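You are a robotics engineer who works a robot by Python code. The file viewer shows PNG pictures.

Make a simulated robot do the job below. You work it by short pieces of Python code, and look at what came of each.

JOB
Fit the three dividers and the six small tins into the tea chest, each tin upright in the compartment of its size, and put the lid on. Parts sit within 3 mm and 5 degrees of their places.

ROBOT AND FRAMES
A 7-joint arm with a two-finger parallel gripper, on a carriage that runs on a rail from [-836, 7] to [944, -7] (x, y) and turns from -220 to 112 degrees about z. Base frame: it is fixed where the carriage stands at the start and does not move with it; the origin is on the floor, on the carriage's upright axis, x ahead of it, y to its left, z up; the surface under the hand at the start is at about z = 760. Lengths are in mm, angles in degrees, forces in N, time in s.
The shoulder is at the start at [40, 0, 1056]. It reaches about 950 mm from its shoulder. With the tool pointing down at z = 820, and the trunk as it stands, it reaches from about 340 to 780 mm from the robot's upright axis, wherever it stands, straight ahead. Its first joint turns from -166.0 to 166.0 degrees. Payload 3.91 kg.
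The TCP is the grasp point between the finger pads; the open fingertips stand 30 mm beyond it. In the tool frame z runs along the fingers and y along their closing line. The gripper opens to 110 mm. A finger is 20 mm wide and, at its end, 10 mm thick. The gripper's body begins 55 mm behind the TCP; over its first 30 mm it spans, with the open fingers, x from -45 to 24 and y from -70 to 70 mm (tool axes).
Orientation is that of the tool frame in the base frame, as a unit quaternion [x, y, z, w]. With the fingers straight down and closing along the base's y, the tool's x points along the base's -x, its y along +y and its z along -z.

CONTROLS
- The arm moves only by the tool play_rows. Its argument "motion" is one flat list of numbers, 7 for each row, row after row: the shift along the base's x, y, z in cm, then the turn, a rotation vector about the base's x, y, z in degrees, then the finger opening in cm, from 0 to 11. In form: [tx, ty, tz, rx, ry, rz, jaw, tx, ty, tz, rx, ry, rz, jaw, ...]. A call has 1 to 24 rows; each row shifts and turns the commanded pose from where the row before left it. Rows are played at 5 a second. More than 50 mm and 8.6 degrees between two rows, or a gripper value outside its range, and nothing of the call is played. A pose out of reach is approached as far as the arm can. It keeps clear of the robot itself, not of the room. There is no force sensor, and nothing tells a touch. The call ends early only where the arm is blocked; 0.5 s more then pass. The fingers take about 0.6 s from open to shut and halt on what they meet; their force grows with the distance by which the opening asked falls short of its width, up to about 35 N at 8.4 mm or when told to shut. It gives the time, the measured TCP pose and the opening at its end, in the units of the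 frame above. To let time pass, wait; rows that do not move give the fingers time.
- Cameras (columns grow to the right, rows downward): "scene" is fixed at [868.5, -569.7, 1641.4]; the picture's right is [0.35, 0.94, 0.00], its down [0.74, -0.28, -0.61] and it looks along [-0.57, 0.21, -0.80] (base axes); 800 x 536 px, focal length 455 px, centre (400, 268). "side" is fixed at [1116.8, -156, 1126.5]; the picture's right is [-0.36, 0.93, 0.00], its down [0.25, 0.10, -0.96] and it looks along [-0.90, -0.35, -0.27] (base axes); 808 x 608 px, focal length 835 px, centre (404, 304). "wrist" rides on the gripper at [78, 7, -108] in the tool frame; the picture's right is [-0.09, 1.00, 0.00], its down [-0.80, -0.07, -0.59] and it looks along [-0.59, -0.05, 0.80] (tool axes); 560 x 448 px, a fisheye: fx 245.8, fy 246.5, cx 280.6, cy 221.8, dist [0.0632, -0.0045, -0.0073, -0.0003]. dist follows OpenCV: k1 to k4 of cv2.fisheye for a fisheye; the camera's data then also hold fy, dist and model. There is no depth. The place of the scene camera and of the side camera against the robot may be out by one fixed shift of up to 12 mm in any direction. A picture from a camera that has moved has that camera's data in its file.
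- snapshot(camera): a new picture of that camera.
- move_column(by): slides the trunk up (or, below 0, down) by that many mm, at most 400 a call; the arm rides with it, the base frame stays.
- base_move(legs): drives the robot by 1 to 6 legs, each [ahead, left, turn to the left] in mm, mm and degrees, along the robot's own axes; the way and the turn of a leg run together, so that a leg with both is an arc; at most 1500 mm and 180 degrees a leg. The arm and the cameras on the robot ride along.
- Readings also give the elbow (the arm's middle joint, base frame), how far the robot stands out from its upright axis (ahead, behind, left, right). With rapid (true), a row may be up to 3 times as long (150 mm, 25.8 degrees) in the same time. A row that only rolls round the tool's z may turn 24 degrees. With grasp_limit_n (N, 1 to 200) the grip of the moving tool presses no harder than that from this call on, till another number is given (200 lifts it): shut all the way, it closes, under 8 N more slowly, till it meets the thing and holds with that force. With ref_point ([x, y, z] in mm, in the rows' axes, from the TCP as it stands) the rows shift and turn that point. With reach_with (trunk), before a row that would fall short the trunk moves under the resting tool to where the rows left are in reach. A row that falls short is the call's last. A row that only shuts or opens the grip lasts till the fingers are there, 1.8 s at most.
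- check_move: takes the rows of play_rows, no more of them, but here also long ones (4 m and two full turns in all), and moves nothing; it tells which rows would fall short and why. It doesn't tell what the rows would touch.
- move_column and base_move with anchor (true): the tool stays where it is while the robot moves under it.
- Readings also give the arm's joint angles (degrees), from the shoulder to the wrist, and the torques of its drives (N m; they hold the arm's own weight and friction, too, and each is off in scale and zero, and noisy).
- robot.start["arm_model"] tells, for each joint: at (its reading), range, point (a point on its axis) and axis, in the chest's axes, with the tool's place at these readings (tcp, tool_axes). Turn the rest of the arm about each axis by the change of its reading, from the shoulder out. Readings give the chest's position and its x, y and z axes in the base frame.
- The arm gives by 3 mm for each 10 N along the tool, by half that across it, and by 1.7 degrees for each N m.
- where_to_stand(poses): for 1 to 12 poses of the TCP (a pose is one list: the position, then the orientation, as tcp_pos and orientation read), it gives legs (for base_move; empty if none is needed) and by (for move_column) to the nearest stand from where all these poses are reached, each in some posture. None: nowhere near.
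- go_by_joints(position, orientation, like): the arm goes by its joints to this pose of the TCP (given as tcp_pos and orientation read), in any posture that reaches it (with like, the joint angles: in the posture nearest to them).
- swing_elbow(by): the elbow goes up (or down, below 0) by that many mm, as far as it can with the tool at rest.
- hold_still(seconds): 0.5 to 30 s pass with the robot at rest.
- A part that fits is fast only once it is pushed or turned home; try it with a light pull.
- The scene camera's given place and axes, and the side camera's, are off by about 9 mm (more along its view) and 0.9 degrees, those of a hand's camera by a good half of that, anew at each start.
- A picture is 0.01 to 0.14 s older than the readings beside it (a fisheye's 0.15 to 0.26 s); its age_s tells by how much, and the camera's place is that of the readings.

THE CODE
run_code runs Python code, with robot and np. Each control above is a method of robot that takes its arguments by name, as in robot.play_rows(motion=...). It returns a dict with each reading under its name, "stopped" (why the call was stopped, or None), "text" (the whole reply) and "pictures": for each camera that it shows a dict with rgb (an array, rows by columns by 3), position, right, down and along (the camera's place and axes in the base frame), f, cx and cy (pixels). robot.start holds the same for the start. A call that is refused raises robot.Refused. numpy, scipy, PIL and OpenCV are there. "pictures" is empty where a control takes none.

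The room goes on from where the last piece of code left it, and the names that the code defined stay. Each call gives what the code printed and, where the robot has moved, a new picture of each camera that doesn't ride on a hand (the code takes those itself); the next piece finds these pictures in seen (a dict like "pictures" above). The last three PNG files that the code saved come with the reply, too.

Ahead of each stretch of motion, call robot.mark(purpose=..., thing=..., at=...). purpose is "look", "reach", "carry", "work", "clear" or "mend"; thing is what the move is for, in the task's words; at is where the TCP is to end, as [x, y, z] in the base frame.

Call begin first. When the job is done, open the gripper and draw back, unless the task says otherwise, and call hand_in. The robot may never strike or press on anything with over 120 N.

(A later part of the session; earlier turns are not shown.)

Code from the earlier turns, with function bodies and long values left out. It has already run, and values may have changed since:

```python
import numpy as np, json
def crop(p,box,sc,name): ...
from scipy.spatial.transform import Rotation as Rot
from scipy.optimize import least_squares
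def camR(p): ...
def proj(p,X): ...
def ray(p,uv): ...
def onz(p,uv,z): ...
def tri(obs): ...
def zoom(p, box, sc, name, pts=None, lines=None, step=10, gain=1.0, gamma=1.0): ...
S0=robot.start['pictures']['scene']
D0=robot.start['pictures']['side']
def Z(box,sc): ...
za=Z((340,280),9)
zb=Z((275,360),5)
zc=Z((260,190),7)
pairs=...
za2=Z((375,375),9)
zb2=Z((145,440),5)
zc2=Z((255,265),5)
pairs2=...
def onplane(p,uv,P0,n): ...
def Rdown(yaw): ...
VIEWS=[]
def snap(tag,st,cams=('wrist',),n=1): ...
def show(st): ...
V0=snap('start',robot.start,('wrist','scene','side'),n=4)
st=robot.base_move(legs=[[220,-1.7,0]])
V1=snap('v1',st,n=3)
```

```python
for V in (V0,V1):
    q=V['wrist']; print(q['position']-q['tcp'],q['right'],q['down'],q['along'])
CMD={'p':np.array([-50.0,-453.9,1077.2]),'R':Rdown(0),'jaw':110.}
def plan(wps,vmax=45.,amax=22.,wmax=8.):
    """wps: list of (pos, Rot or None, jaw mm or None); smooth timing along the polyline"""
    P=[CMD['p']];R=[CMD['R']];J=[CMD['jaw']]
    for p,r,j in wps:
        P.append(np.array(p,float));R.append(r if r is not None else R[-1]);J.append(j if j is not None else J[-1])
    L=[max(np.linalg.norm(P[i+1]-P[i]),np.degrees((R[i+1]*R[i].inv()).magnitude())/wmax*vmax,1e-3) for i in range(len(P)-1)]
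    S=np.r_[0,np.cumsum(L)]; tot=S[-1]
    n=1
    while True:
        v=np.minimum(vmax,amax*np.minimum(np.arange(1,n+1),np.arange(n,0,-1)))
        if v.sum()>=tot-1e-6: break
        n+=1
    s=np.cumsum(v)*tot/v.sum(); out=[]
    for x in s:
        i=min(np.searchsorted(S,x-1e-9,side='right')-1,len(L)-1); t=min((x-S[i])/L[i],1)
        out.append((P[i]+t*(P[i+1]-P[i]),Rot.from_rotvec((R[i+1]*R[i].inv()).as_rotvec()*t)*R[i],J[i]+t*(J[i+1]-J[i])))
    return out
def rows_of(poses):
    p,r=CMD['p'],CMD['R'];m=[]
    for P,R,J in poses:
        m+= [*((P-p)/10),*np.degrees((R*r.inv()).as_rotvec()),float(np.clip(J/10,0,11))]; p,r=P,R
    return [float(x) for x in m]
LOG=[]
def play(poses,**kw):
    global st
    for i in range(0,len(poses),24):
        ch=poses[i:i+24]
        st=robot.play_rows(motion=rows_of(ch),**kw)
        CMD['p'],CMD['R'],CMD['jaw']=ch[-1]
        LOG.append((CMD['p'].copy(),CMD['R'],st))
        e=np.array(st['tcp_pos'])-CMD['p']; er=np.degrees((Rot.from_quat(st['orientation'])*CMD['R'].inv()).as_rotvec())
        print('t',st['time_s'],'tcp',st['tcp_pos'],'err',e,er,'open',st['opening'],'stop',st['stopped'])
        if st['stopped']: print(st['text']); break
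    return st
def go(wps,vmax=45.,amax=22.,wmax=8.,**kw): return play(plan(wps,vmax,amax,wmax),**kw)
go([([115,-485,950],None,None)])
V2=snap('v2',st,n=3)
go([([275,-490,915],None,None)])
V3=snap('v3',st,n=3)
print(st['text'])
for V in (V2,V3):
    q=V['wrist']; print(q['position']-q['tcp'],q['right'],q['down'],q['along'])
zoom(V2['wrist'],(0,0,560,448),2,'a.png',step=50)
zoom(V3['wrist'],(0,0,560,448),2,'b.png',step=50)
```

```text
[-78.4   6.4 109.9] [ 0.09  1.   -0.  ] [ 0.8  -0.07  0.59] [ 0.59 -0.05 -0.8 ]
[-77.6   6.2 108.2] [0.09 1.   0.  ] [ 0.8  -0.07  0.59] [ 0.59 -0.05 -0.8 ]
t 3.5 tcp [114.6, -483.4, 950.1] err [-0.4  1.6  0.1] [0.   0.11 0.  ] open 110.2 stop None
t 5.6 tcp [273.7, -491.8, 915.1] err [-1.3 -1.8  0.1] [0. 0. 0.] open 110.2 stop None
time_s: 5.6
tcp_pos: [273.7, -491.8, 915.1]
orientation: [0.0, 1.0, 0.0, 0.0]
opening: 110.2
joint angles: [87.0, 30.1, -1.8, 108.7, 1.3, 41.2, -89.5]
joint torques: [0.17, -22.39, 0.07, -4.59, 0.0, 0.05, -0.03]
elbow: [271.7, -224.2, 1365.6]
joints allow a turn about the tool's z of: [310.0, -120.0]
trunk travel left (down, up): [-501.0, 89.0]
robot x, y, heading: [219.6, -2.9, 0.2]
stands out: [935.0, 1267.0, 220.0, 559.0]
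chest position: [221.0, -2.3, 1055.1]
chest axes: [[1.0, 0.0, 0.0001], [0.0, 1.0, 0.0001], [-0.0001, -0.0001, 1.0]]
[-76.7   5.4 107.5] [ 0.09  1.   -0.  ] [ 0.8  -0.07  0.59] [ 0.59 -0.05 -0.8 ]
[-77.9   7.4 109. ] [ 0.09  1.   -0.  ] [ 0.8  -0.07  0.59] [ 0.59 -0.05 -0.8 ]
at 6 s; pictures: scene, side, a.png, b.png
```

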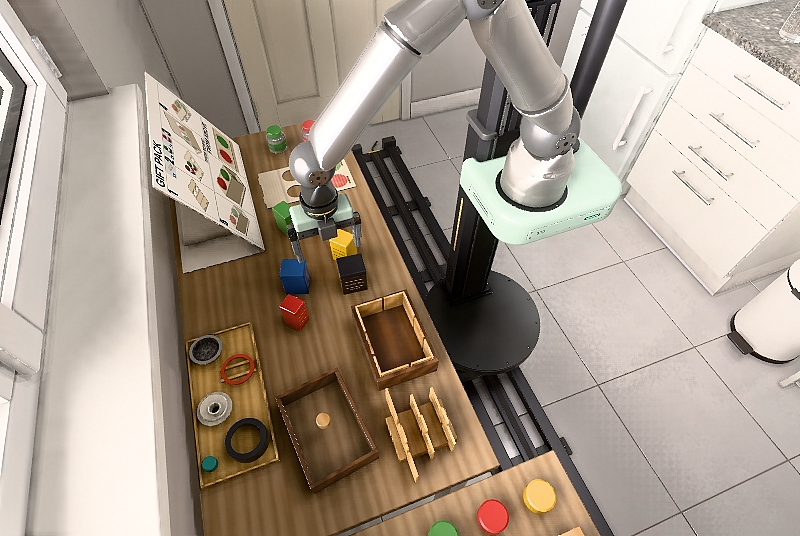

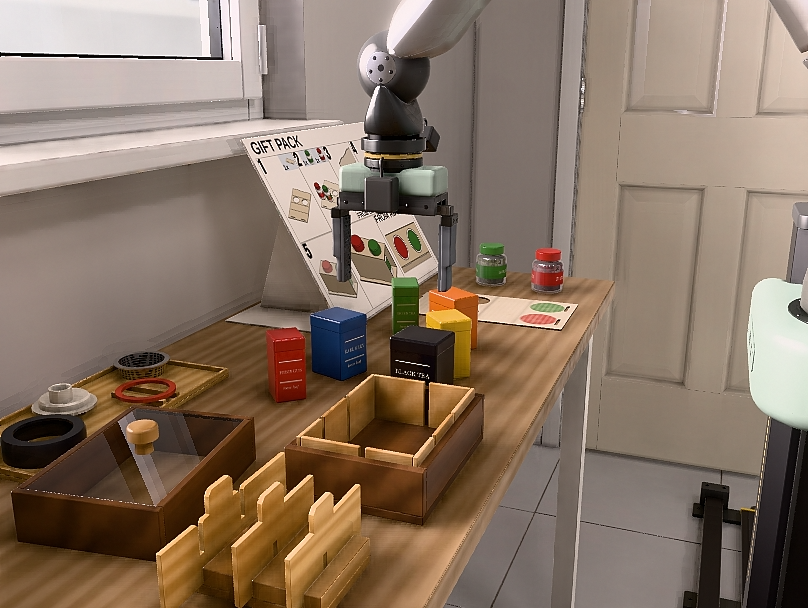

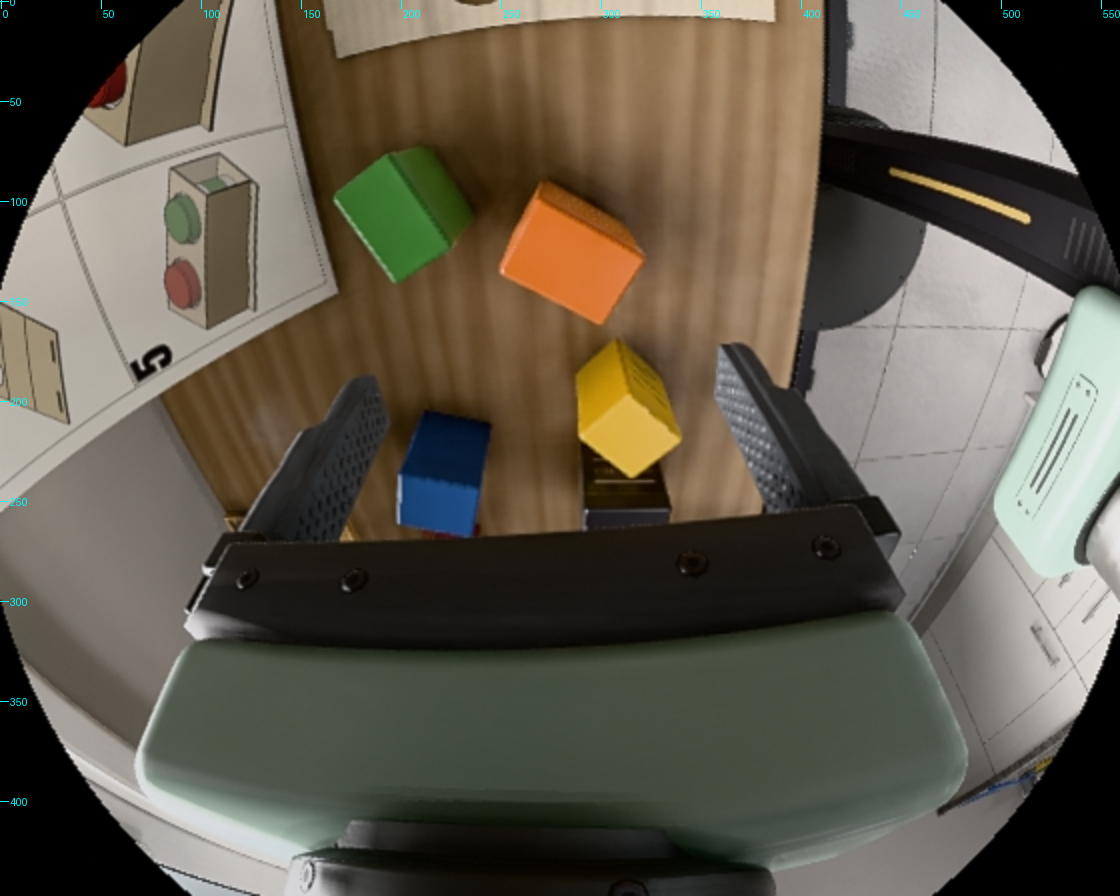

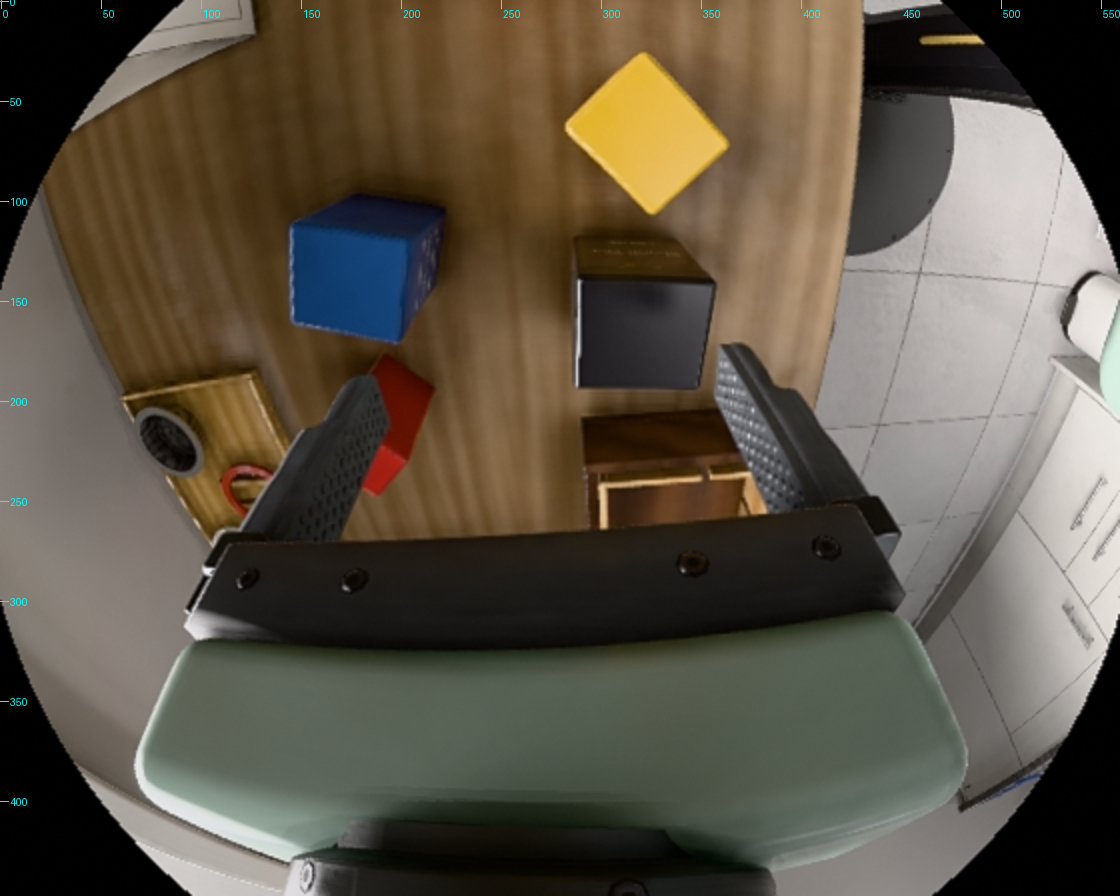

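```python
go([([420,-440,897],None,None)])
V4=snap('v4',st,n=3)
go([([515,-445,895],None,None)])
V5=snap('v5',st,n=3)
for V in (V4,V5):
    q=V['wrist']; print(q['position'],q['position']-q['tcp'],np.round(camR(q),4).tolist())
zoom(V4['wrist'],(160,60,440,280),4,'a.png',step=20)
zoom(V5['wrist'],(140,0,440,280),4,'b.png',step=20)
```

```text
t 7.1 tcp [418.9, -438.5, 895.5] err [-1.1  1.5 -1.5] [0.   0.11 0.  ] open 110.2 stop None
t 8.2 tcp [514.6, -446.1, 895.6] err [-0.4 -1.1  0.6] [0.   0.11 0.  ] open 110.2 stop None
[ 341.5 -431.6 1006.3] [-77.4   6.9 110.8] [[0.0881, 0.9961, -0.0011], [0.8022, -0.0703, 0.5929], [0.5906, -0.0532, -0.8052]]
[ 436.2 -439.8 1004.7] [-78.4   6.3 109.1] [[0.0879, 0.9962, 0.0009], [0.8032, -0.0715, 0.5914], [0.5892, -0.0513, -0.8064]]
at 8 s; pictures: scene, side, a.png, b.png
```

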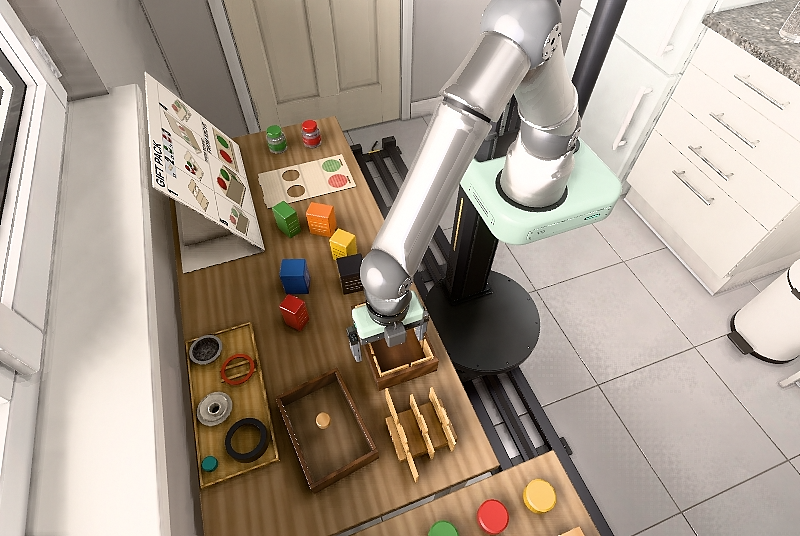

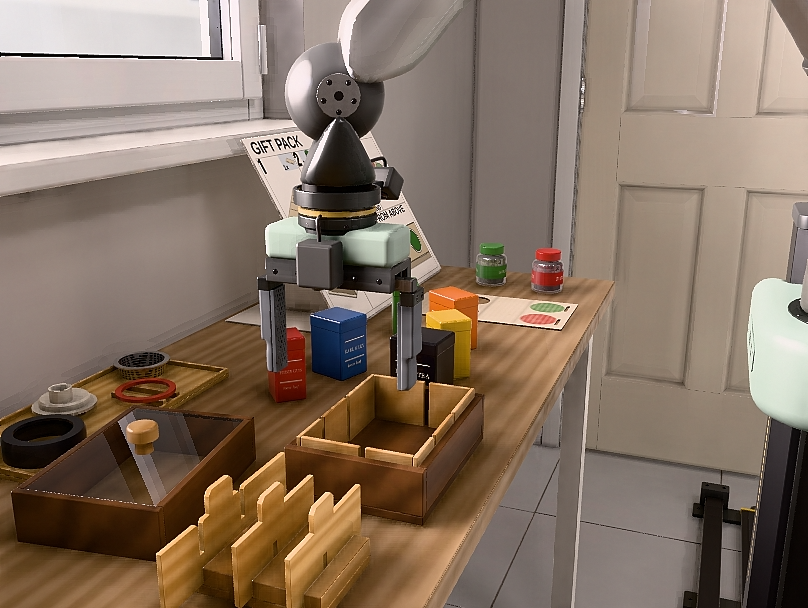

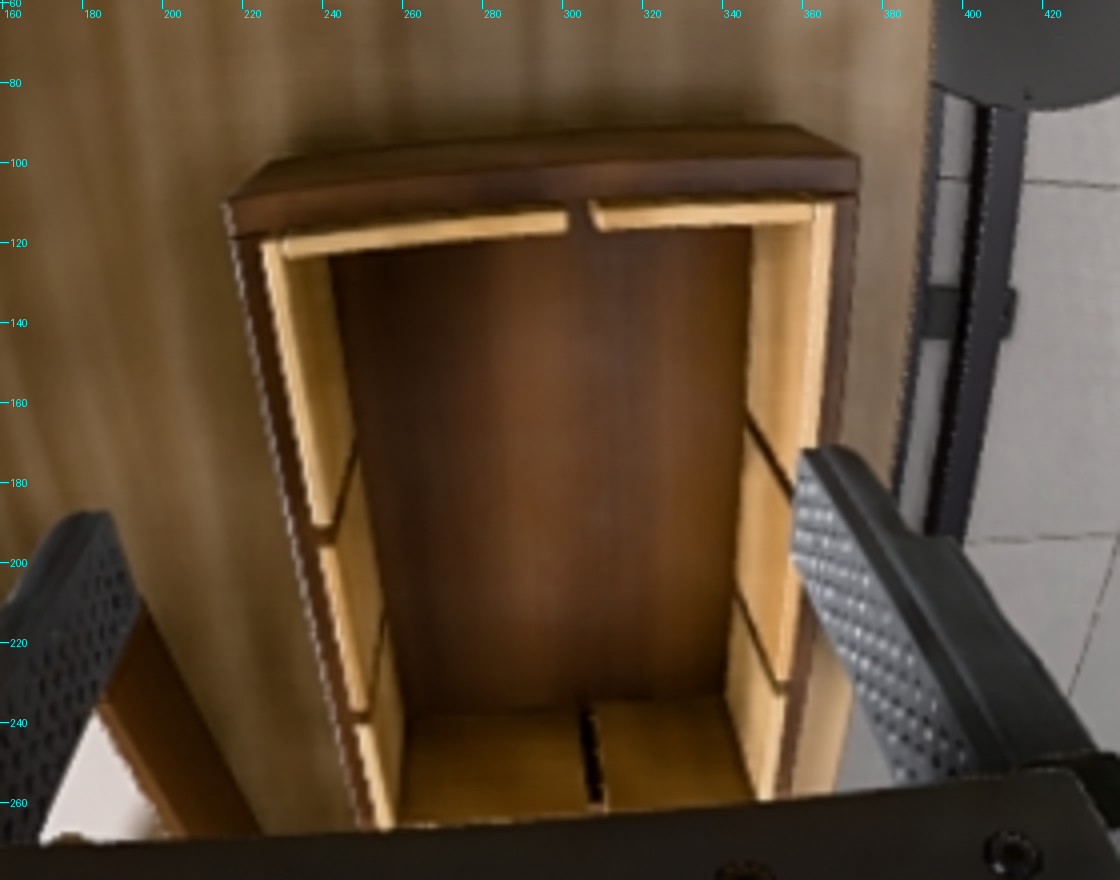

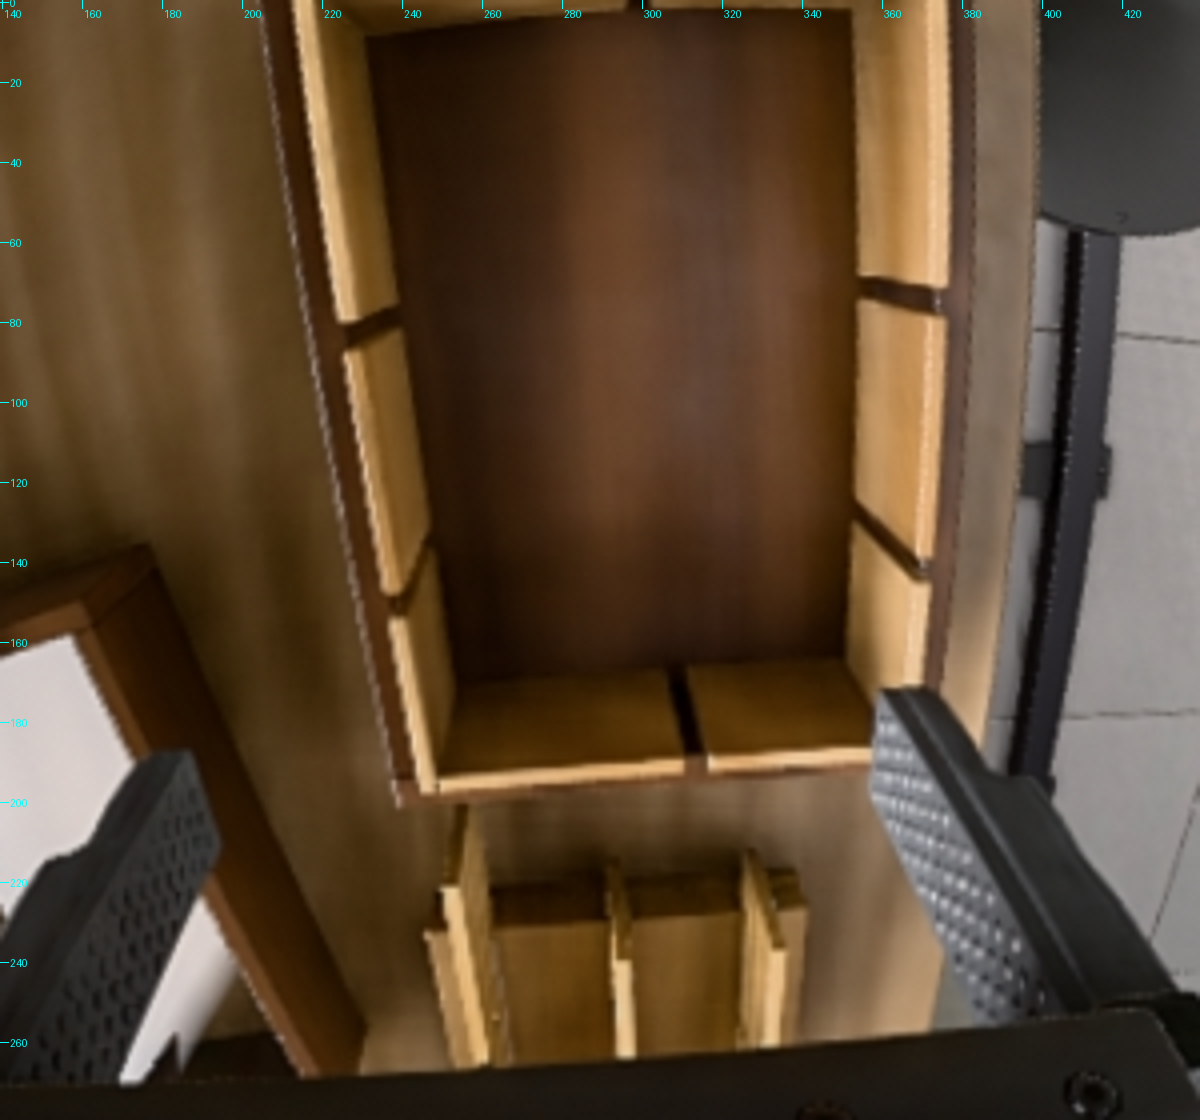

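```python
import time
# nominal mount from all readings
Ms=[];Ts=[]
WV={'v0':V0['wrist'],'v1':V1['wrist'],'v2':V2['wrist'],'v3':V3['wrist'],'v4':V4['wrist'],'v5':V5['wrist']}
for k,q in WV.items():
    Rt=Rdown(0); Ms.append(Rt.inv().as_matrix()@camR(q).T); Ts.append(Rt.inv().apply(q['position']-q['tcp']))
M0=Rot.from_matrix(np.array(Ms)).mean(); T0=np.array([78.,6.7,-108.4]); print(np.mean(Ts,0),M0.as_matrix())
cmdp={'v0':[-270,-452.2,1077],'v1':[-50,-453.9,1077.2],'v2':[115,-485,950],'v3':[275,-490,915],'v4':[420,-440,897],'v5':[515,-445,895]}
PAR={};SIG={};PRI={}
def addp(n,v,s):
    PAR[n]=float(v);PRI[n]=float(v);SIG[n]=s
def add6(n,st_,sr):
    for a in 'xyz': addp(n+'_t'+a,0,st_); addp(n+'_r'+a,0,sr)
def g6(P,n): return np.array([P[n+'_t'+a] for a in 'xyz']),Rot.from_rotvec(np.radians([P[n+'_r'+a] for a in 'xyz']))
add6('mount',4,.6);add6('scene',12,1.);add6('side',12,1.)
VW={}
def addview(k,q,cp=None,cR=None):
    q=dict(q); VW[k]=q
    if q['cam']=='wrist':
        if cR is None: cR=Rdown(0)
        est=[q['tcp'],q['position']-cR.apply(T0)]
        if cp is not None: est+= [np.array(cp,float)]
        q['tp']=np.mean(est,0); q['tR']=cR; q['pose']=k; add6(k,.6,.08)
def toolpose(P,k):
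    q=VW[k]; t,r=g6(P,k); return q['tp']+t, r*q['tR']
def cam(P,k):
    q=VW[k]; c={a:q[a] for a in q if a in('f','fy','cx','cy','dist','model','rgb')}
    if q['cam']=='wrist':
        tp,tR=toolpose(P,k); t,r=g6(P,'mount')
        c['position']=tp+tR.apply(T0+t); Mx=(tR*r*M0).as_matrix()
    else:
        t,r=g6(P,q['cam']); c['position']=q['position']+t; Mx=(r*Rot.from_matrix(camR(q).T)).as_matrix()
        c['cx']=q['cx']-.5;c['cy']=q['cy']-.5
    c['right'],c['down'],c['along']=Mx.T
    return c
for k,q in WV.items(): addview(k,q,cmdp[k])
addview('S0',V0['scene']);addview('D0',V0['side'])
# chest
for n,v,s in [('c_x',435,20),('c_y',-427,20),('c_yaw',0,3),('c_a',83,3),('c_b',56,3),('c_t',4,1),('c_zt',818,10),('c_zf',768,10),('c_s1',-17,5),('c_s2',37,5),('c_sv',6,3),('c_w',5.2,1),('c_A',91,3),('c_B',64,3),('c_zw',810,10),('z0',760,3)]: addp(n,v,s)
def chestT(P): return np.array([P['c_x'],P['c_y'],0]),Rot.from_euler('z',P['c_yaw'],degrees=True)
def cw(P,*x):
    o,R=chestT(P); return o+R.apply(np.array(x,float))
PTS={'lfl':lambda P:cw(P,-P['c_a'],-P['c_b'],P['c_zt']),'lfr':lambda P:cw(P,-P['c_a'],P['c_b'],P['c_zt']),'lnl':lambda P:cw(P,P['c_a'],-P['c_b'],P['c_zt']),'lnr':lambda P:cw(P,P['c_a'],P['c_b'],P['c_zt']),
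'sf':lambda P:cw(P,-P['c_a']+2,P['c_sv'],P['c_zt']),'sn':lambda P:cw(P,P['c_a']-2,P['c_sv'],P['c_zt']),
'l1':lambda P:cw(P,P['c_s1'],-P['c_b']+2,P['c_zt']),'l2':lambda P:cw(P,P['c_s2'],-P['c_b']+2,P['c_zt']),'r1':lambda P:cw(P,P['c_s1'],P['c_b']-2,P['c_zt']),'r2':lambda P:cw(P,P['c_s2'],P['c_b']-2,P['c_zt']),
'ffl':lambda P:cw(P,-P['c_a']+4,-P['c_b']+4,P['c_zf']),'ffr':lambda P:cw(P,-P['c_a']+4,P['c_b']-4,P['c_zf']),'fnl':lambda P:cw(P,P['c_a']-4,-P['c_b']+4,P['c_zf']),'fnr':lambda P:cw(P,P['c_a']-4,P['c_b']-4,P['c_zf']),
'ofl':lambda P:cw(P,-P['c_A'],-P['c_B'],P['c_zw']),'ofr':lambda P:cw(P,-P['c_A'],P['c_B'],P['c_zw']),'onl':lambda P:cw(P,P['c_A'],-P['c_B'],P['c_zw']),'onr':lambda P:cw(P,P['c_A'],P['c_B'],P['c_zw']),'bnr':lambda P:cw(P,P['c_A'],P['c_B'],P['z0'])}
OBS=[]
z4=Z((160,60),4);z5=Z((140,0),4);z2=Z((0,0),2)
for n,q in {'lfl':(261,241),'lfr':(836,202),'sf':(580,217),'l1':(325,537),'l2':(362,716),'r2':(784,686),'fnl':(402,713),'fnr':(727,697),'ofl':(224,203),'ofr':(859,157)}.items(): OBS.append(('v4',n,z4(*q)))
for n,q in {'l1':(346,338),'l2':(396,606),'r1':(940,300),'r2':(921,572),'sn':(695,763),'lnl':(422,793),'ffl':(366,38),'ffr':(851,10),'fnl':(456,682),'fnr':(845,660),'L_far':(451,886),'A_far':(624,961),'B_far':(779,949)}.items(): OBS.append(('v5',n,z5(*q)))
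for n,k in {'lfl':'lin_far_left','lfr':'lin_far_right','lnr':'lin_near_right','lnl':'lin_near_left','onr':'out_near_right_top','onl':'out_near_left_top','ofr':'out_far_right_top','bnr':'out_near_right_bot','sf':'slot_far','sn':'slot_near','ffl':'floor_far_left'}.items():
    OBS.append(('S0',n,pairs[k][0]));OBS.append(('D0',n,pairs[k][1]))
def freept(n,X):
    for a,v in zip('xyz',X): addp(n+'_'+a,v,30)
    PTS[n]=lambda P,n=n:np.array([P[n+'_'+a] for a in 'xyz'])
for n in ['L_far','L_near','A_far','A_near','B_far','B_near']:
    freept(n,pairs2[n][2]);OBS.append(('S0',n,pairs2[n][0]));OBS.append(('D0',n,pairs2[n][1]))
TIN={'green':(30,-557,24,51,32),'orange':(55,-474,-34,40,55),'yellow':(162,-447,42,45,40),'black':(247,-452,-5,50,55),'blue':(208,-577,-19,45,50),'red':(303,-600,43,37,32)}
addp('t_z',836,10)
for n,(x,y,a,l,w) in TIN.items():
    for k,v,s in [('x',x,20),('y',y,20),('yaw',a,10),('l',l,5),('w',w,5)]: addp(n+'_'+k,v,s)
    for i,(sa,sb) in enumerate([(-1,-1),(-1,1),(1,1),(1,-1)]):
        PTS[n+str(i)]=lambda P,n=n,sa=sa,sb=sb:np.array([P[n+'_x'],P[n+'_y'],P['t_z']])+Rot.from_euler('z',P[n+'_yaw'],degrees=True).apply([sa*P[n+'_l']/2,sb*P[n+'_w']/2,0])
def addtin(view,n,uvs):
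    c=cam(PAR,view); C=np.array([PTS[n+str(i)](PAR) for i in range(4)]); C-=C.mean(0)
    X=np.array([onz(c,u,836) for u in uvs]); m=X.mean(0) if len(uvs)==4 else np.array([PAR[n+'_x'],PAR[n+'_y'],836])
    for x,u in zip(X,uvs): OBS.append((view,n+str(int(np.argmin(np.linalg.norm(C-(x-m),axis=1)))),u))
for nm,c in {'green':[(88,125),(163,75),(252,152),(173,202)],'orange':[(322,165),(360,85),(512,110),(476,195)],'yellow':[(485,350),(550,268),(668,318),(602,398)],'black':[(535,482),(708,445),(740,565),(562,602)],'blue':[(138,600),(157,483),(318,483),(305,600)],'red':[(137,818),(202,732),(308,780),(243,866)]}.items(): addtin('S0',nm,[zc(*q) for q in c])
for nm,c in {'green':[(684,110),(686,63),(803,62),(820,112)],'orange':[(870,130),(980,106),(1117,150),(1000,178)],'yellow':[(856,238),(1002,221),(1082,274),(925,292)],'black':[(677,366),(785,305),(1000,335),(905,402)],'blue':[(276,248),(408,210),(558,245),(428,290)],'red':[(55,325),(205,313),(250,362),(98,380)]}.items(): addtin('D0',nm,[zc2(*q) for q in c])
for nm,c in {'green':[(333,199),(391,152),(456,240),(396,284)],'orange':[(538,192),(645,257),(601,325),(499,270)],'yellow':[(577,438),(629,394),(683,437),(632,478)],'blue':[(398,474),(479,485),(473,537),(397,524)]}.items(): addtin('v2',nm,[z2(*q) for q in c])
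for nm,c in {'yellow':[(564,127),(644,50),(731,144),(652,216)],'black':[(577,277),(716,280),(701,390),(575,388)],'blue':[(289,224),(411,239),(402,343),(291,324)]}.items(): addtin('v3',nm,[z2(*q) for q in c])
def solve(resfun,names,loss='soft_l1',verbose=True,nfev=30):
    x0=np.array([PAR[n] for n in names]); pr=np.array([PRI[n] for n in names]); sg=np.array([SIG[n] for n in names])
    def f(x):
        P=dict(PAR);P.update(zip(names,x)); r=resfun(P)
        if loss=='soft_l1': r=np.sign(r)*np.sqrt(2*(np.sqrt(1+r*r)-1))
        return np.r_[r,(x-pr)/sg]
    s=least_squares(f,x0,x_scale=np.minimum(sg,1),max_nfev=nfev,diff_step=None)
    PAR.update(zip(names,s.x)); cov=np.linalg.inv(s.jac.T@s.jac)
    return dict(zip(names,np.sqrt(np.diag(cov))))
def ptres(P):
    cs={k:cam(P,k) for k in set(o[0] for o in OBS)}; X={n:PTS[n](P) for n in set(o[1] for o in OBS)}
    return np.concatenate([(proj(cs[v],X[n])[0]-uv)/.6 for v,n,uv in OBS])
t=time.time();sd=solve(ptres,[n for n in PAR if n[:2] not in('v0','v1')],nfev=12);print(time.time()-t)
r=ptres(PAR).reshape(-1,2)*.6;print('rms',r.std())
for o,e in zip(OBS,r):
    if np.abs(e).max()>1.2: print(o[:2],e)
print({n:(round(PAR[n],2),round(float(sd[n]),2)) for n in sd})
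```

```text
[  77.73    6.43 -109.08] [[-0.09 -0.8  -0.59]
 [ 1.   -0.07 -0.05]
 [ 0.   -0.59  0.8 ]]
15.305607080459595
rms 0.5371438629643907
('v5', 'l1') [ 1.68 -0.53]
('D0', 'lnr') [1.22 0.05]
('D0', 'onr') [-1.45  3.09]
('S0', 'ffl') [-2.43  0.48]
('D0', 'green3') [1.93 0.22]
('D0', 'black0') [-2.16 -0.61]
('v2', 'green2') [-0.95  1.81]
('v2', 'orange0') [0.04 1.53]
('v2', 'yellow1') [ 0.79 -1.28]
('v2', 'blue1') [0.39 1.65]
{'mount_tx': (np.float64(10.01), 3.21), 'mount_rx': (np.float64(-0.19), 0.23), 'mount_ty': (np.float64(1.3), 3.2), 'mount_ry': (np.float64(-0.26), 0.19), 'mount_tz': (np.float64(-0.17), 2.23), 'mount_rz': (np.float64(0.32), 0.16), 'scene_tx': (np.float64(1.0), 4.65), 'scene_rx': (np.float64(-0.09), 0.36), 'scene_ty': (np.float64(-4.34), 6.18), 'scene_ry': (np.float64(-1.27), 0.28), 'scene_tz': (np.float64(0.37), 5.34), 'scene_rz': (np.float64(-0.34), 0.15), 'side_tx': (np.float64(3.44), 4.41), 'side_rx': (np.float64(0.23), 0.13), 'side_ty': (np.float64(-6.0), 4.06), 'side_ry': (np.float64(-0.07), 0.1), 'side_tz': (np.float64(-3.37), 2.95), 'side_rz': (np.float64(-0.77), 0.13), 'v2_tx': (np.float64(-0.42), 0.54), 'v2_rx': (np.float64(-0.0), 0.08), 'v2_ty': (np.float64(-0.06), 0.52), 'v2_ry': (np.float64(0.02), 0.08), 'v2_tz': (np.float64(0.27), 0.53), 'v2_rz': (np.float64(0.02), 0.07), 'v3_tx': (np.float64(0.35), 0.47), 'v3_rx': (np.float64(0.01), 0.08), 'v3_ty': (np.float64(0.06), 0.4), 'v3_ry': (np.float64(-0.01), 0.08), 'v3_tz': (np.float64(-0.49), 0.51), 'v3_rz': (np.float64(0.0), 0.08), 'v4_tx': (np.float64(0.61), 0.48), 'v4_rx': (np.float64(-0.01), 0.08), 'v4_ty': (np.float64(-0.39), 0.4), 'v4_ry': (np.float64(-0.02), 0.08), 'v4_tz': (np.float64(0.35), 0.51), 'v4_rz': (np.float64(-0.0), 0.07), 'v5_tx': (np.float64(-0.76), 0.5), 'v5_rx': (np.float64(0.01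), 0.08), 'v5_ty': (np.float64(0.43), 0.48), 'v5_ry': (np.float64(0.01), 0.08), 'v5_tz': (np.float64(-0.13), 0.51), 'v5_rz': (np.float64(-0.02), 0.07), 'c_x': (np.float64(453.28), 3.21), 'c_y': (np.float64(-423.13), 3.24), 'c_yaw': (np.float64(-0.57), 0.16), 'c_a': (np.float64(82.0), 0.41), 'c_b': (np.float64(55.24), 0.29), 'c_t': (np.float64(4.0), 1.0), 'c_zt': (np.float64(816.73), 2.12), 'c_zf': (np.float64(769.64), 2.22), 'c_s1': (np.float64(-15.13), 0.42), 'c_s2': (np.float64(38.04), 0.46), 'c_sv': (np.float64(5.85), 0.3), 'c_w': (np.float64(5.2), 1.0), 'c_A': (np.float64(88.85), 0.52), 'c_B': (np.float64(63.63), 0.4), 'c_zw': (np.float64(808.1), 2.15), 'z0': (np.float64(760.62), 2.16), 'L_far_x': (np.float64(562.62), 3.28), 'L_far_y': (np.float64(-477.39), 3.27), 'L_far_z': (np.float64(814.79), 2.17), 'L_near_x': (np.float64(725.54), 3.49), 'L_near_y': (np.float64(-480.93), 3.39), 'L_near_z': (np.float64(814.92), 2.31), 'A_far_x': (np.float64(590.23), 3.31), 'A_far_y': (np.float64(-437.6), 3.28), 'A_far_z': (np.float64(814.76), 2.17), 'A_near_x': (np.float64(699.14), 3.49), 'A_near_y': (np.float64(-439.93), 3.36), 'A_near_z': (np.float64(813.83), 2.32), 'B_far_x': (np.float64(590.66), 3.32), 'B_far_y': (np.float64(-397.33), 3.29), 'B_far_z': (np.float64(814.45), 2.16), 'B_near_x': (np.float64(700.0), 3.5), 'B_near_y': (np.float64(-399.48), 3.35), 'B_near_z': (np.float64(814.35), 2.32), 't_z': (np.float64(832.36), 2.15), 'green_x': (np.float64(59.36), 3.29), 'green_y': (np.float64(-557.02), 3.33), 'green_yaw': (np.float64(24.6), 0.59), 'green_l': (np.float64(50.72), 0.69), 'green_w': (np.float64(35.55), 0.58), 'orange_x': (np.float64(90.06), 3.27), 'orange_y': (np.float64(-477.34), 3.3), 'orange_yaw': (np.float64(-34.7), 0.48), 'orange_l': (np.float64(39.62), 0.58),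 'orange_w': (np.float64(56.55), 0.58), 'yellow_x': (np.float64(193.21), 3.24), 'yellow_y': (np.float64(-451.65), 3.26), 'yellow_yaw': (np.float64(41.37), 0.41), 'yellow_l': (np.float64(46.09), 0.44), 'yellow_w': (np.float64(40.25), 0.41), 'black_x': (np.float64(274.48), 3.23), 'black_y': (np.float64(-455.89), 3.26), 'black_yaw': (np.float64(-5.47), 0.43), 'black_l': (np.float64(51.39), 0.58), 'black_w': (np.float64(56.68), 0.54), 'blue_x': (np.float64(236.39), 3.24), 'blue_y': (np.float64(-577.55), 3.29), 'blue_yaw': (np.float64(-18.55), 0.41), 'blue_l': (np.float64(45.92), 0.5), 'blue_w': (np.float64(52.09), 0.48), 'red_x': (np.float64(327.96), 3.29), 'red_y': (np.float64(-601.06), 3.32), 'red_yaw': (np.float64(42.85), 0.95), 'red_l': (np.float64(38.23), 1.21), 'red_w': (np.float64(34.49), 0.67)}
at 8 s; pictures: none, as the robot has not moved
```

```python
def fingerlines(P,k,op=110.2):
    tp,tR=toolpose(P,k); Ls=[]
    for s in(-1,1):
        y0,y1=s*op/2,s*(op/2+10)
        Ls.append([tp+tR.apply(x) for x in [(10,y0,30),(10,y1,30),(-10,y1,30),(-10,y0,30),(10,y0,30)]])
        for x,y in[(10,y0),(-10,y0),(10,y1),(-10,y1)]: Ls.append([tp+tR.apply((x,y,z)) for z in np.linspace(30,0,5)])
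    return Ls
Pn=dict(PAR)
for a in 'xyz':Pn['mount_t'+a]=0
c=cam(Pn,'v5')
zoom(c,(130,160,420,280),4,'a.png',lines=[proj(c,L) for L in fingerlines(Pn,'v5')],gamma=.7)
D5=snap('v5',st,('side','scene'),n=3); addview('D5',D5['side']);addview('S5',D5['scene'])
c=cam(PAR,'D5'); zoom(c,(245,230,440,400),6,'b.png',lines=[proj(c,L) for L in fingerlines(PAR,'v5')],gamma=.8)
c=cam(PAR,'S5'); zoom(c,(340,290,440,375),10,'c.png',lines=[proj(c,L) for L in fingerlines(PAR,'v5')],gamma=.8)
```

```text
at 8 s; pictures: a.png, b.png, c.png
```

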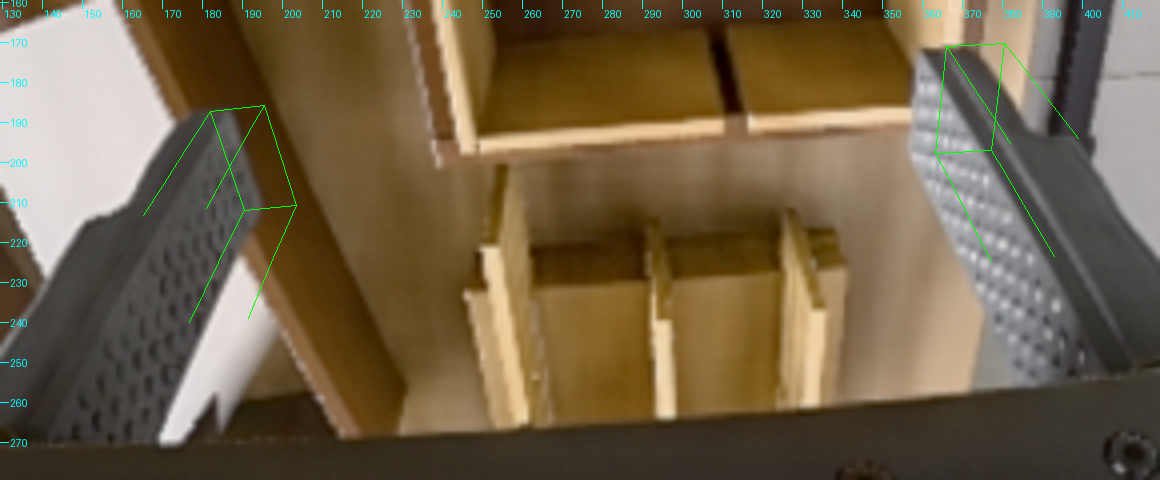

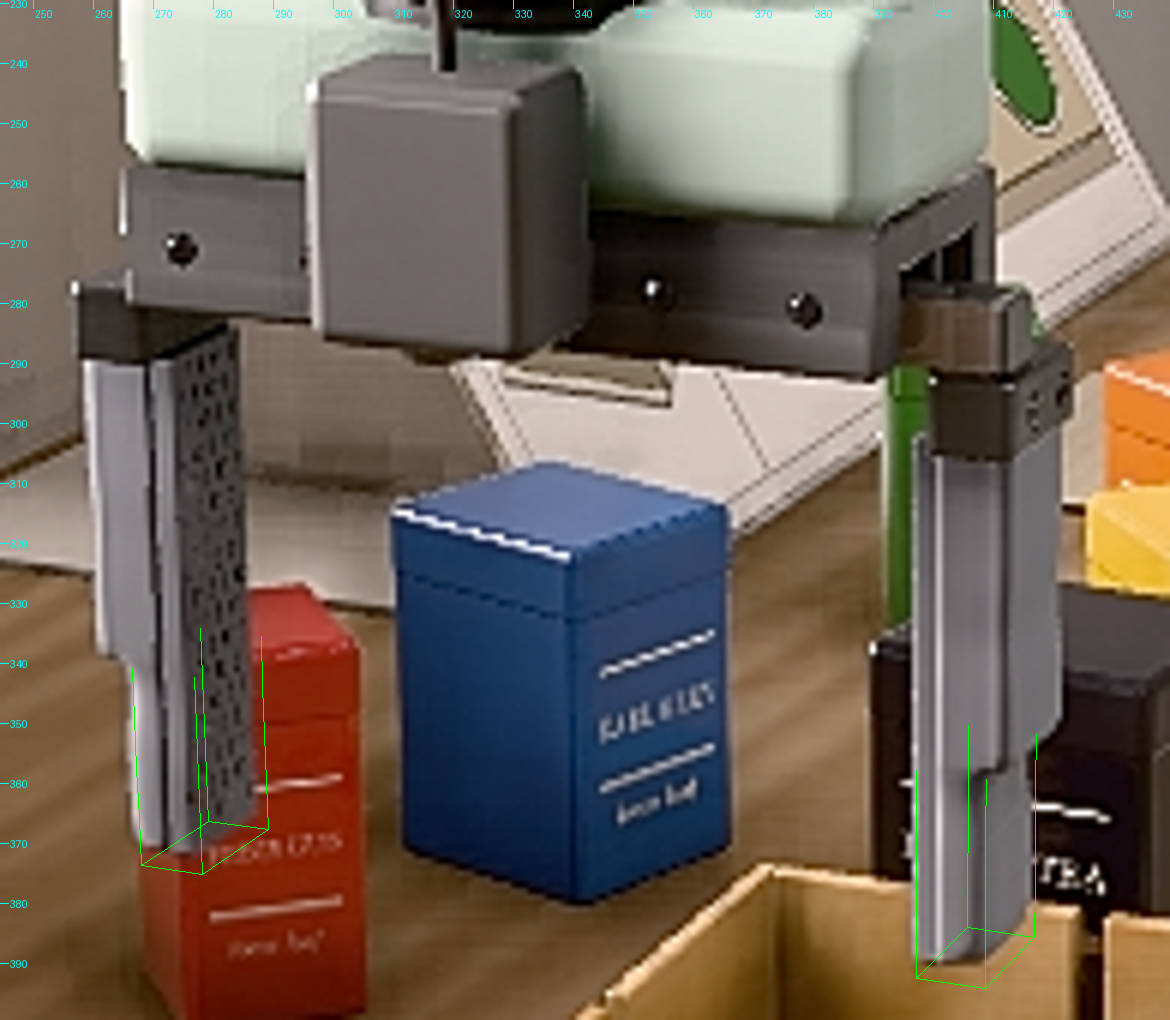

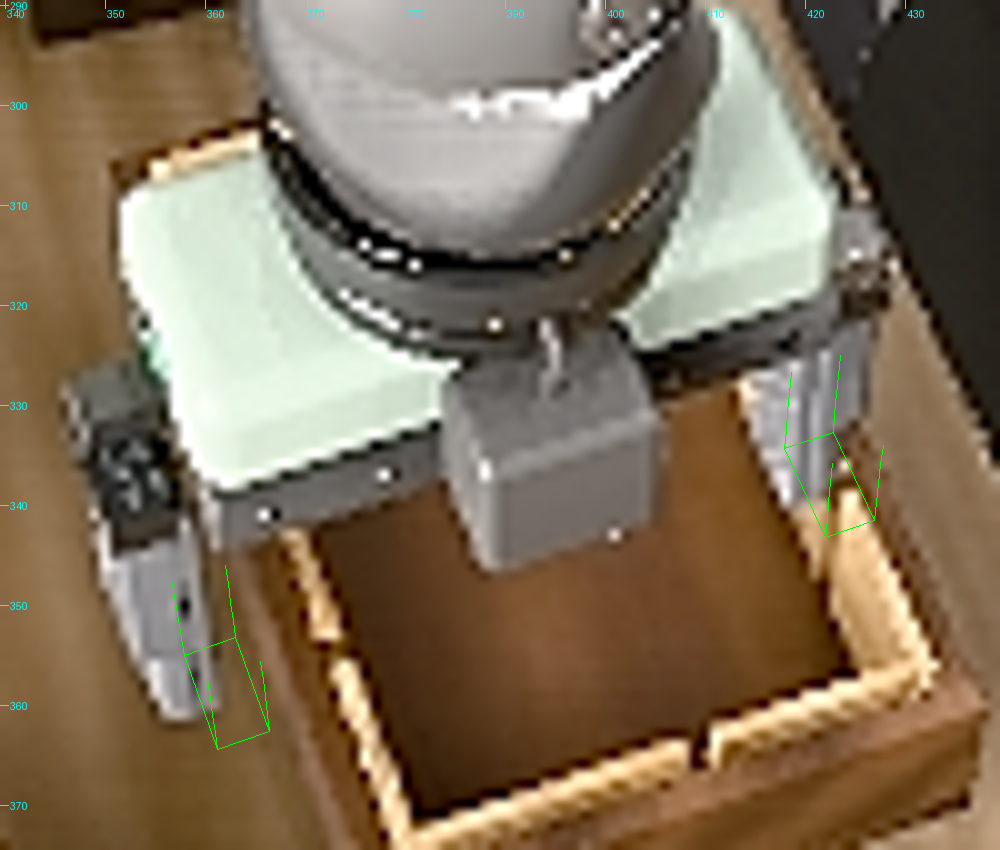

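```python
def toolpt(name,k,x):
    def f(P):
        tp,tR=toolpose(P,k); return tp+tR.apply(x)
    PTS[name]=f
zf=Z((130,160),4);zs=Z((245,230),6);zt=Z((340,290),10)
for view,zz,dd in [('v5',zf,{(10,55,30):(921,48),(10,65,30):(972,48),(-10,55,30):(910,152),(10,-55,30):(232,109),(10,-65,30):(185,114),(-10,-55,30):(261,210)}),
 ('D5',zs,{(-10,-55,30):(192,856),(-10,-65,30):(134,848),(10,-55,30):(257,811),(-10,55,30):(913,962),(-10,65,30):(983,968),(10,65,30):(1032,915)}),
 ('S5',zt,{(-10,-65,30):(165,722),(-10,-55,30):(218,708),(-10,55,30):(787,508)})]:
    for x,q in dd.items():
        n='f5'+str(x); toolpt(n,'v5',x); OBS.append((view,n,zz(*q)))
OBS=[o for o in OBS if o[:2] not in [('D0','onr'),('S0','ffl')]]
sd=solve(ptres,[n for n in PAR if n[:2] not in('v0','v1')],nfev=12)
r=ptres(PAR).reshape(-1,2)*.6;print('rms',r.std())
for o,e in zip(OBS,r):
    if np.abs(e).max()>1.2 or o[1][:2]=='f5': print(o[:2],e)
def pp(pre,sd=None): print(', '.join(f'{n}={PAR[n]:.2f}'+(f'±{sd[n]:.2f}' if sd and n in sd else '') for n in PAR if n.startswith(pre)))
for k in ['mount','scene','side','c_','z0','L_','A_','B_','t_z',*TIN]: pp(k,sd)
```

```text
rms 0.5162847432643219
('v5', 'l1') [ 1.89 -0.84]
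('D0', 'lnr') [1.32 0.13]
('D0', 'green3') [1.76 0.09]
('D0', 'black0') [-2.11 -0.53]
('v2', 'green2') [-0.89  1.83]
('v2', 'orange0') [0.05 1.67]
('v2', 'yellow2') [-0.01  1.21]
('v2', 'blue1') [0.52 1.77]
('v5', 'f5(10, 55, 30)') [-1.84  0.05]
('v5', 'f5(10, 65, 30)') [ 0.4  -0.74]
('v5', 'f5(-10, 55, 30)') [-1.27  1.11]
('v5', 'f5(10, -55, 30)') [0.25 0.13]
('v5', 'f5(10, -65, 30)') [-1.5   0.61]
('v5', 'f5(-10, -55, 30)') [ 1.26 -0.07]
('D5', 'f5(-10, -55, 30)') [0.93 0.04]
('D5', 'f5(-10, -65, 30)') [ 0.38 -0.09]
('D5', 'f5(10, -55, 30)') [1.1  0.09]
('D5', 'f5(-10, 55, 30)') [-0.12 -0.59]
('D5', 'f5(-10, 65, 30)') [-0.32  0.05]
('D5', 'f5(10, 65, 30)') [-0.22  0.52]
('S5', 'f5(-10, -65, 30)') [ 0.78 -0.04]
('S5', 'f5(-10, -55, 30)') [ 0.72 -0.47]
('S5', 'f5(-10, 55, 30)') [-0.25  0.06]
mount_tx=-0.28±0.57, mount_rx=-0.41±0.20, mount_ty=4.86±0.71, mount_ry=-0.26±0.19, mount_tz=0.67±0.50, mount_rz=0.26±0.13
scene_tx=8.10±2.91, scene_rx=-0.44±0.31, scene_ty=7.78±4.84, scene_ry=-1.08±0.24, scene_tz=-7.81±4.11, scene_rz=-0.19±0.13
side_tx=2.64±2.01, side_rx=0.27±0.11, side_ty=-6.78±1.83, side_ry=-0.03±0.09, side_tz=-6.74±1.64, side_rz=-0.84±0.11
c_x=462.37±0.52, c_y=-418.92±0.48, c_yaw=-0.56±0.14, c_a=80.98±0.28, c_b=54.55±0.21, c_t=4.00±1.00, c_zt=818.43±0.59, c_zf=771.88±0.84, c_s1=-14.85±0.40, c_s2=37.69±0.45, c_sv=5.77±0.31, c_w=5.20±1.00, c_A=87.85±0.41, c_B=62.65±0.32, c_zw=809.71±0.68
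z0=763.26±0.86
L_far_x=570.25±0.76, L_far_y=-472.29±0.70, L_far_z=816.57±0.75, L_near_x=731.34±1.26, L_near_y=-475.22±1.13, L_near_z=817.18±1.08
A_far_x=597.54±0.83, A_far_y=-433.06±0.73, A_far_z=816.58±0.76, A_near_x=705.34±1.31, A_near_y=-434.98±1.04, A_near_z=816.08±1.10
B_far_x=597.99±0.85, B_far_y=-393.43±0.72, B_far_z=816.30±0.77, B_near_x=706.25±1.34, B_near_y=-395.23±0.99, B_near_z=816.64±1.12
t_z=832.92±0.61
green_x=69.98±0.72, green_y=-551.99±0.72, green_yaw=24.63±0.58, green_l=50.38±0.67, green_w=35.26±0.57
orange_x=100.52±0.66, orange_y=-472.93±0.62, orange_yaw=-34.69±0.46, orange_l=39.28±0.56, orange_w=56.16±0.56
yellow_x=203.19±0.57, yellow_y=-447.39±0.51, yellow_yaw=41.40±0.40, yellow_l=45.80±0.42, yellow_w=39.92±0.40
black_x=283.87±0.60, black_y=-451.56±0.50, black_yaw=-5.49±0.42, black_l=50.99±0.57, black_w=56.12±0.52
blue_x=245.96±0.60, blue_y=-572.08±0.57, blue_yaw=-18.57±0.40, blue_l=45.45±0.48, blue_w=51.62±0.46
red_x=336.76±0.89, red_y=-594.95±0.70, red_yaw=42.82±0.95, red_l=37.93±1.20, red_w=34.10±0.65
at 8 s; pictures: none, as the robot has not moved
```

```python
robot.mark(purpose='reach',thing='long divider',at=[661.5,-474,849])
go([([620,-468,890],None,45),([661.5,-474,878],None,30)],vmax=40)
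def look(k,fixed=False,n=3):
    V=snap(k,st,('wrist','side','scene') if fixed else ('wrist',),n=n)
    addview(k,V['wrist'],CMD['p'].copy(),CMD['R'])
    VW[k]['cmd']=CMD['p'].copy(); VW[k]['joints']=st['joint angles']
    if fixed: addview('D'+k,V['side']);addview('S'+k,V['scene'])
look('v6',True)
c=cam(PAR,'v6')
zoom(c,(170,40,410,280),4.5,'a.png',step=20,pts=proj(c,[PTS[n](PAR) for n in ['L_far','L_near','A_far','A_near','B_far','B_near','sn','lnl','lnr']]),lines=[proj(c,L) for L in fingerlines(PAR,'v6',30)])
c=cam(PAR,'Dv6'); zoom(c,(145,380,385,608),5,'b.png',lines=[proj(c,L) for L in fingerlines(PAR,'v6',30)],gamma=.8)
```

```text
t 9.6 tcp [659.4, -474.4, 878.6] err [-2.1 -0.4  0.6] [ 0.11 -0.11 -0.11] open 29.8 stop None
at 10 s; pictures: scene, side, a.png, b.png
```

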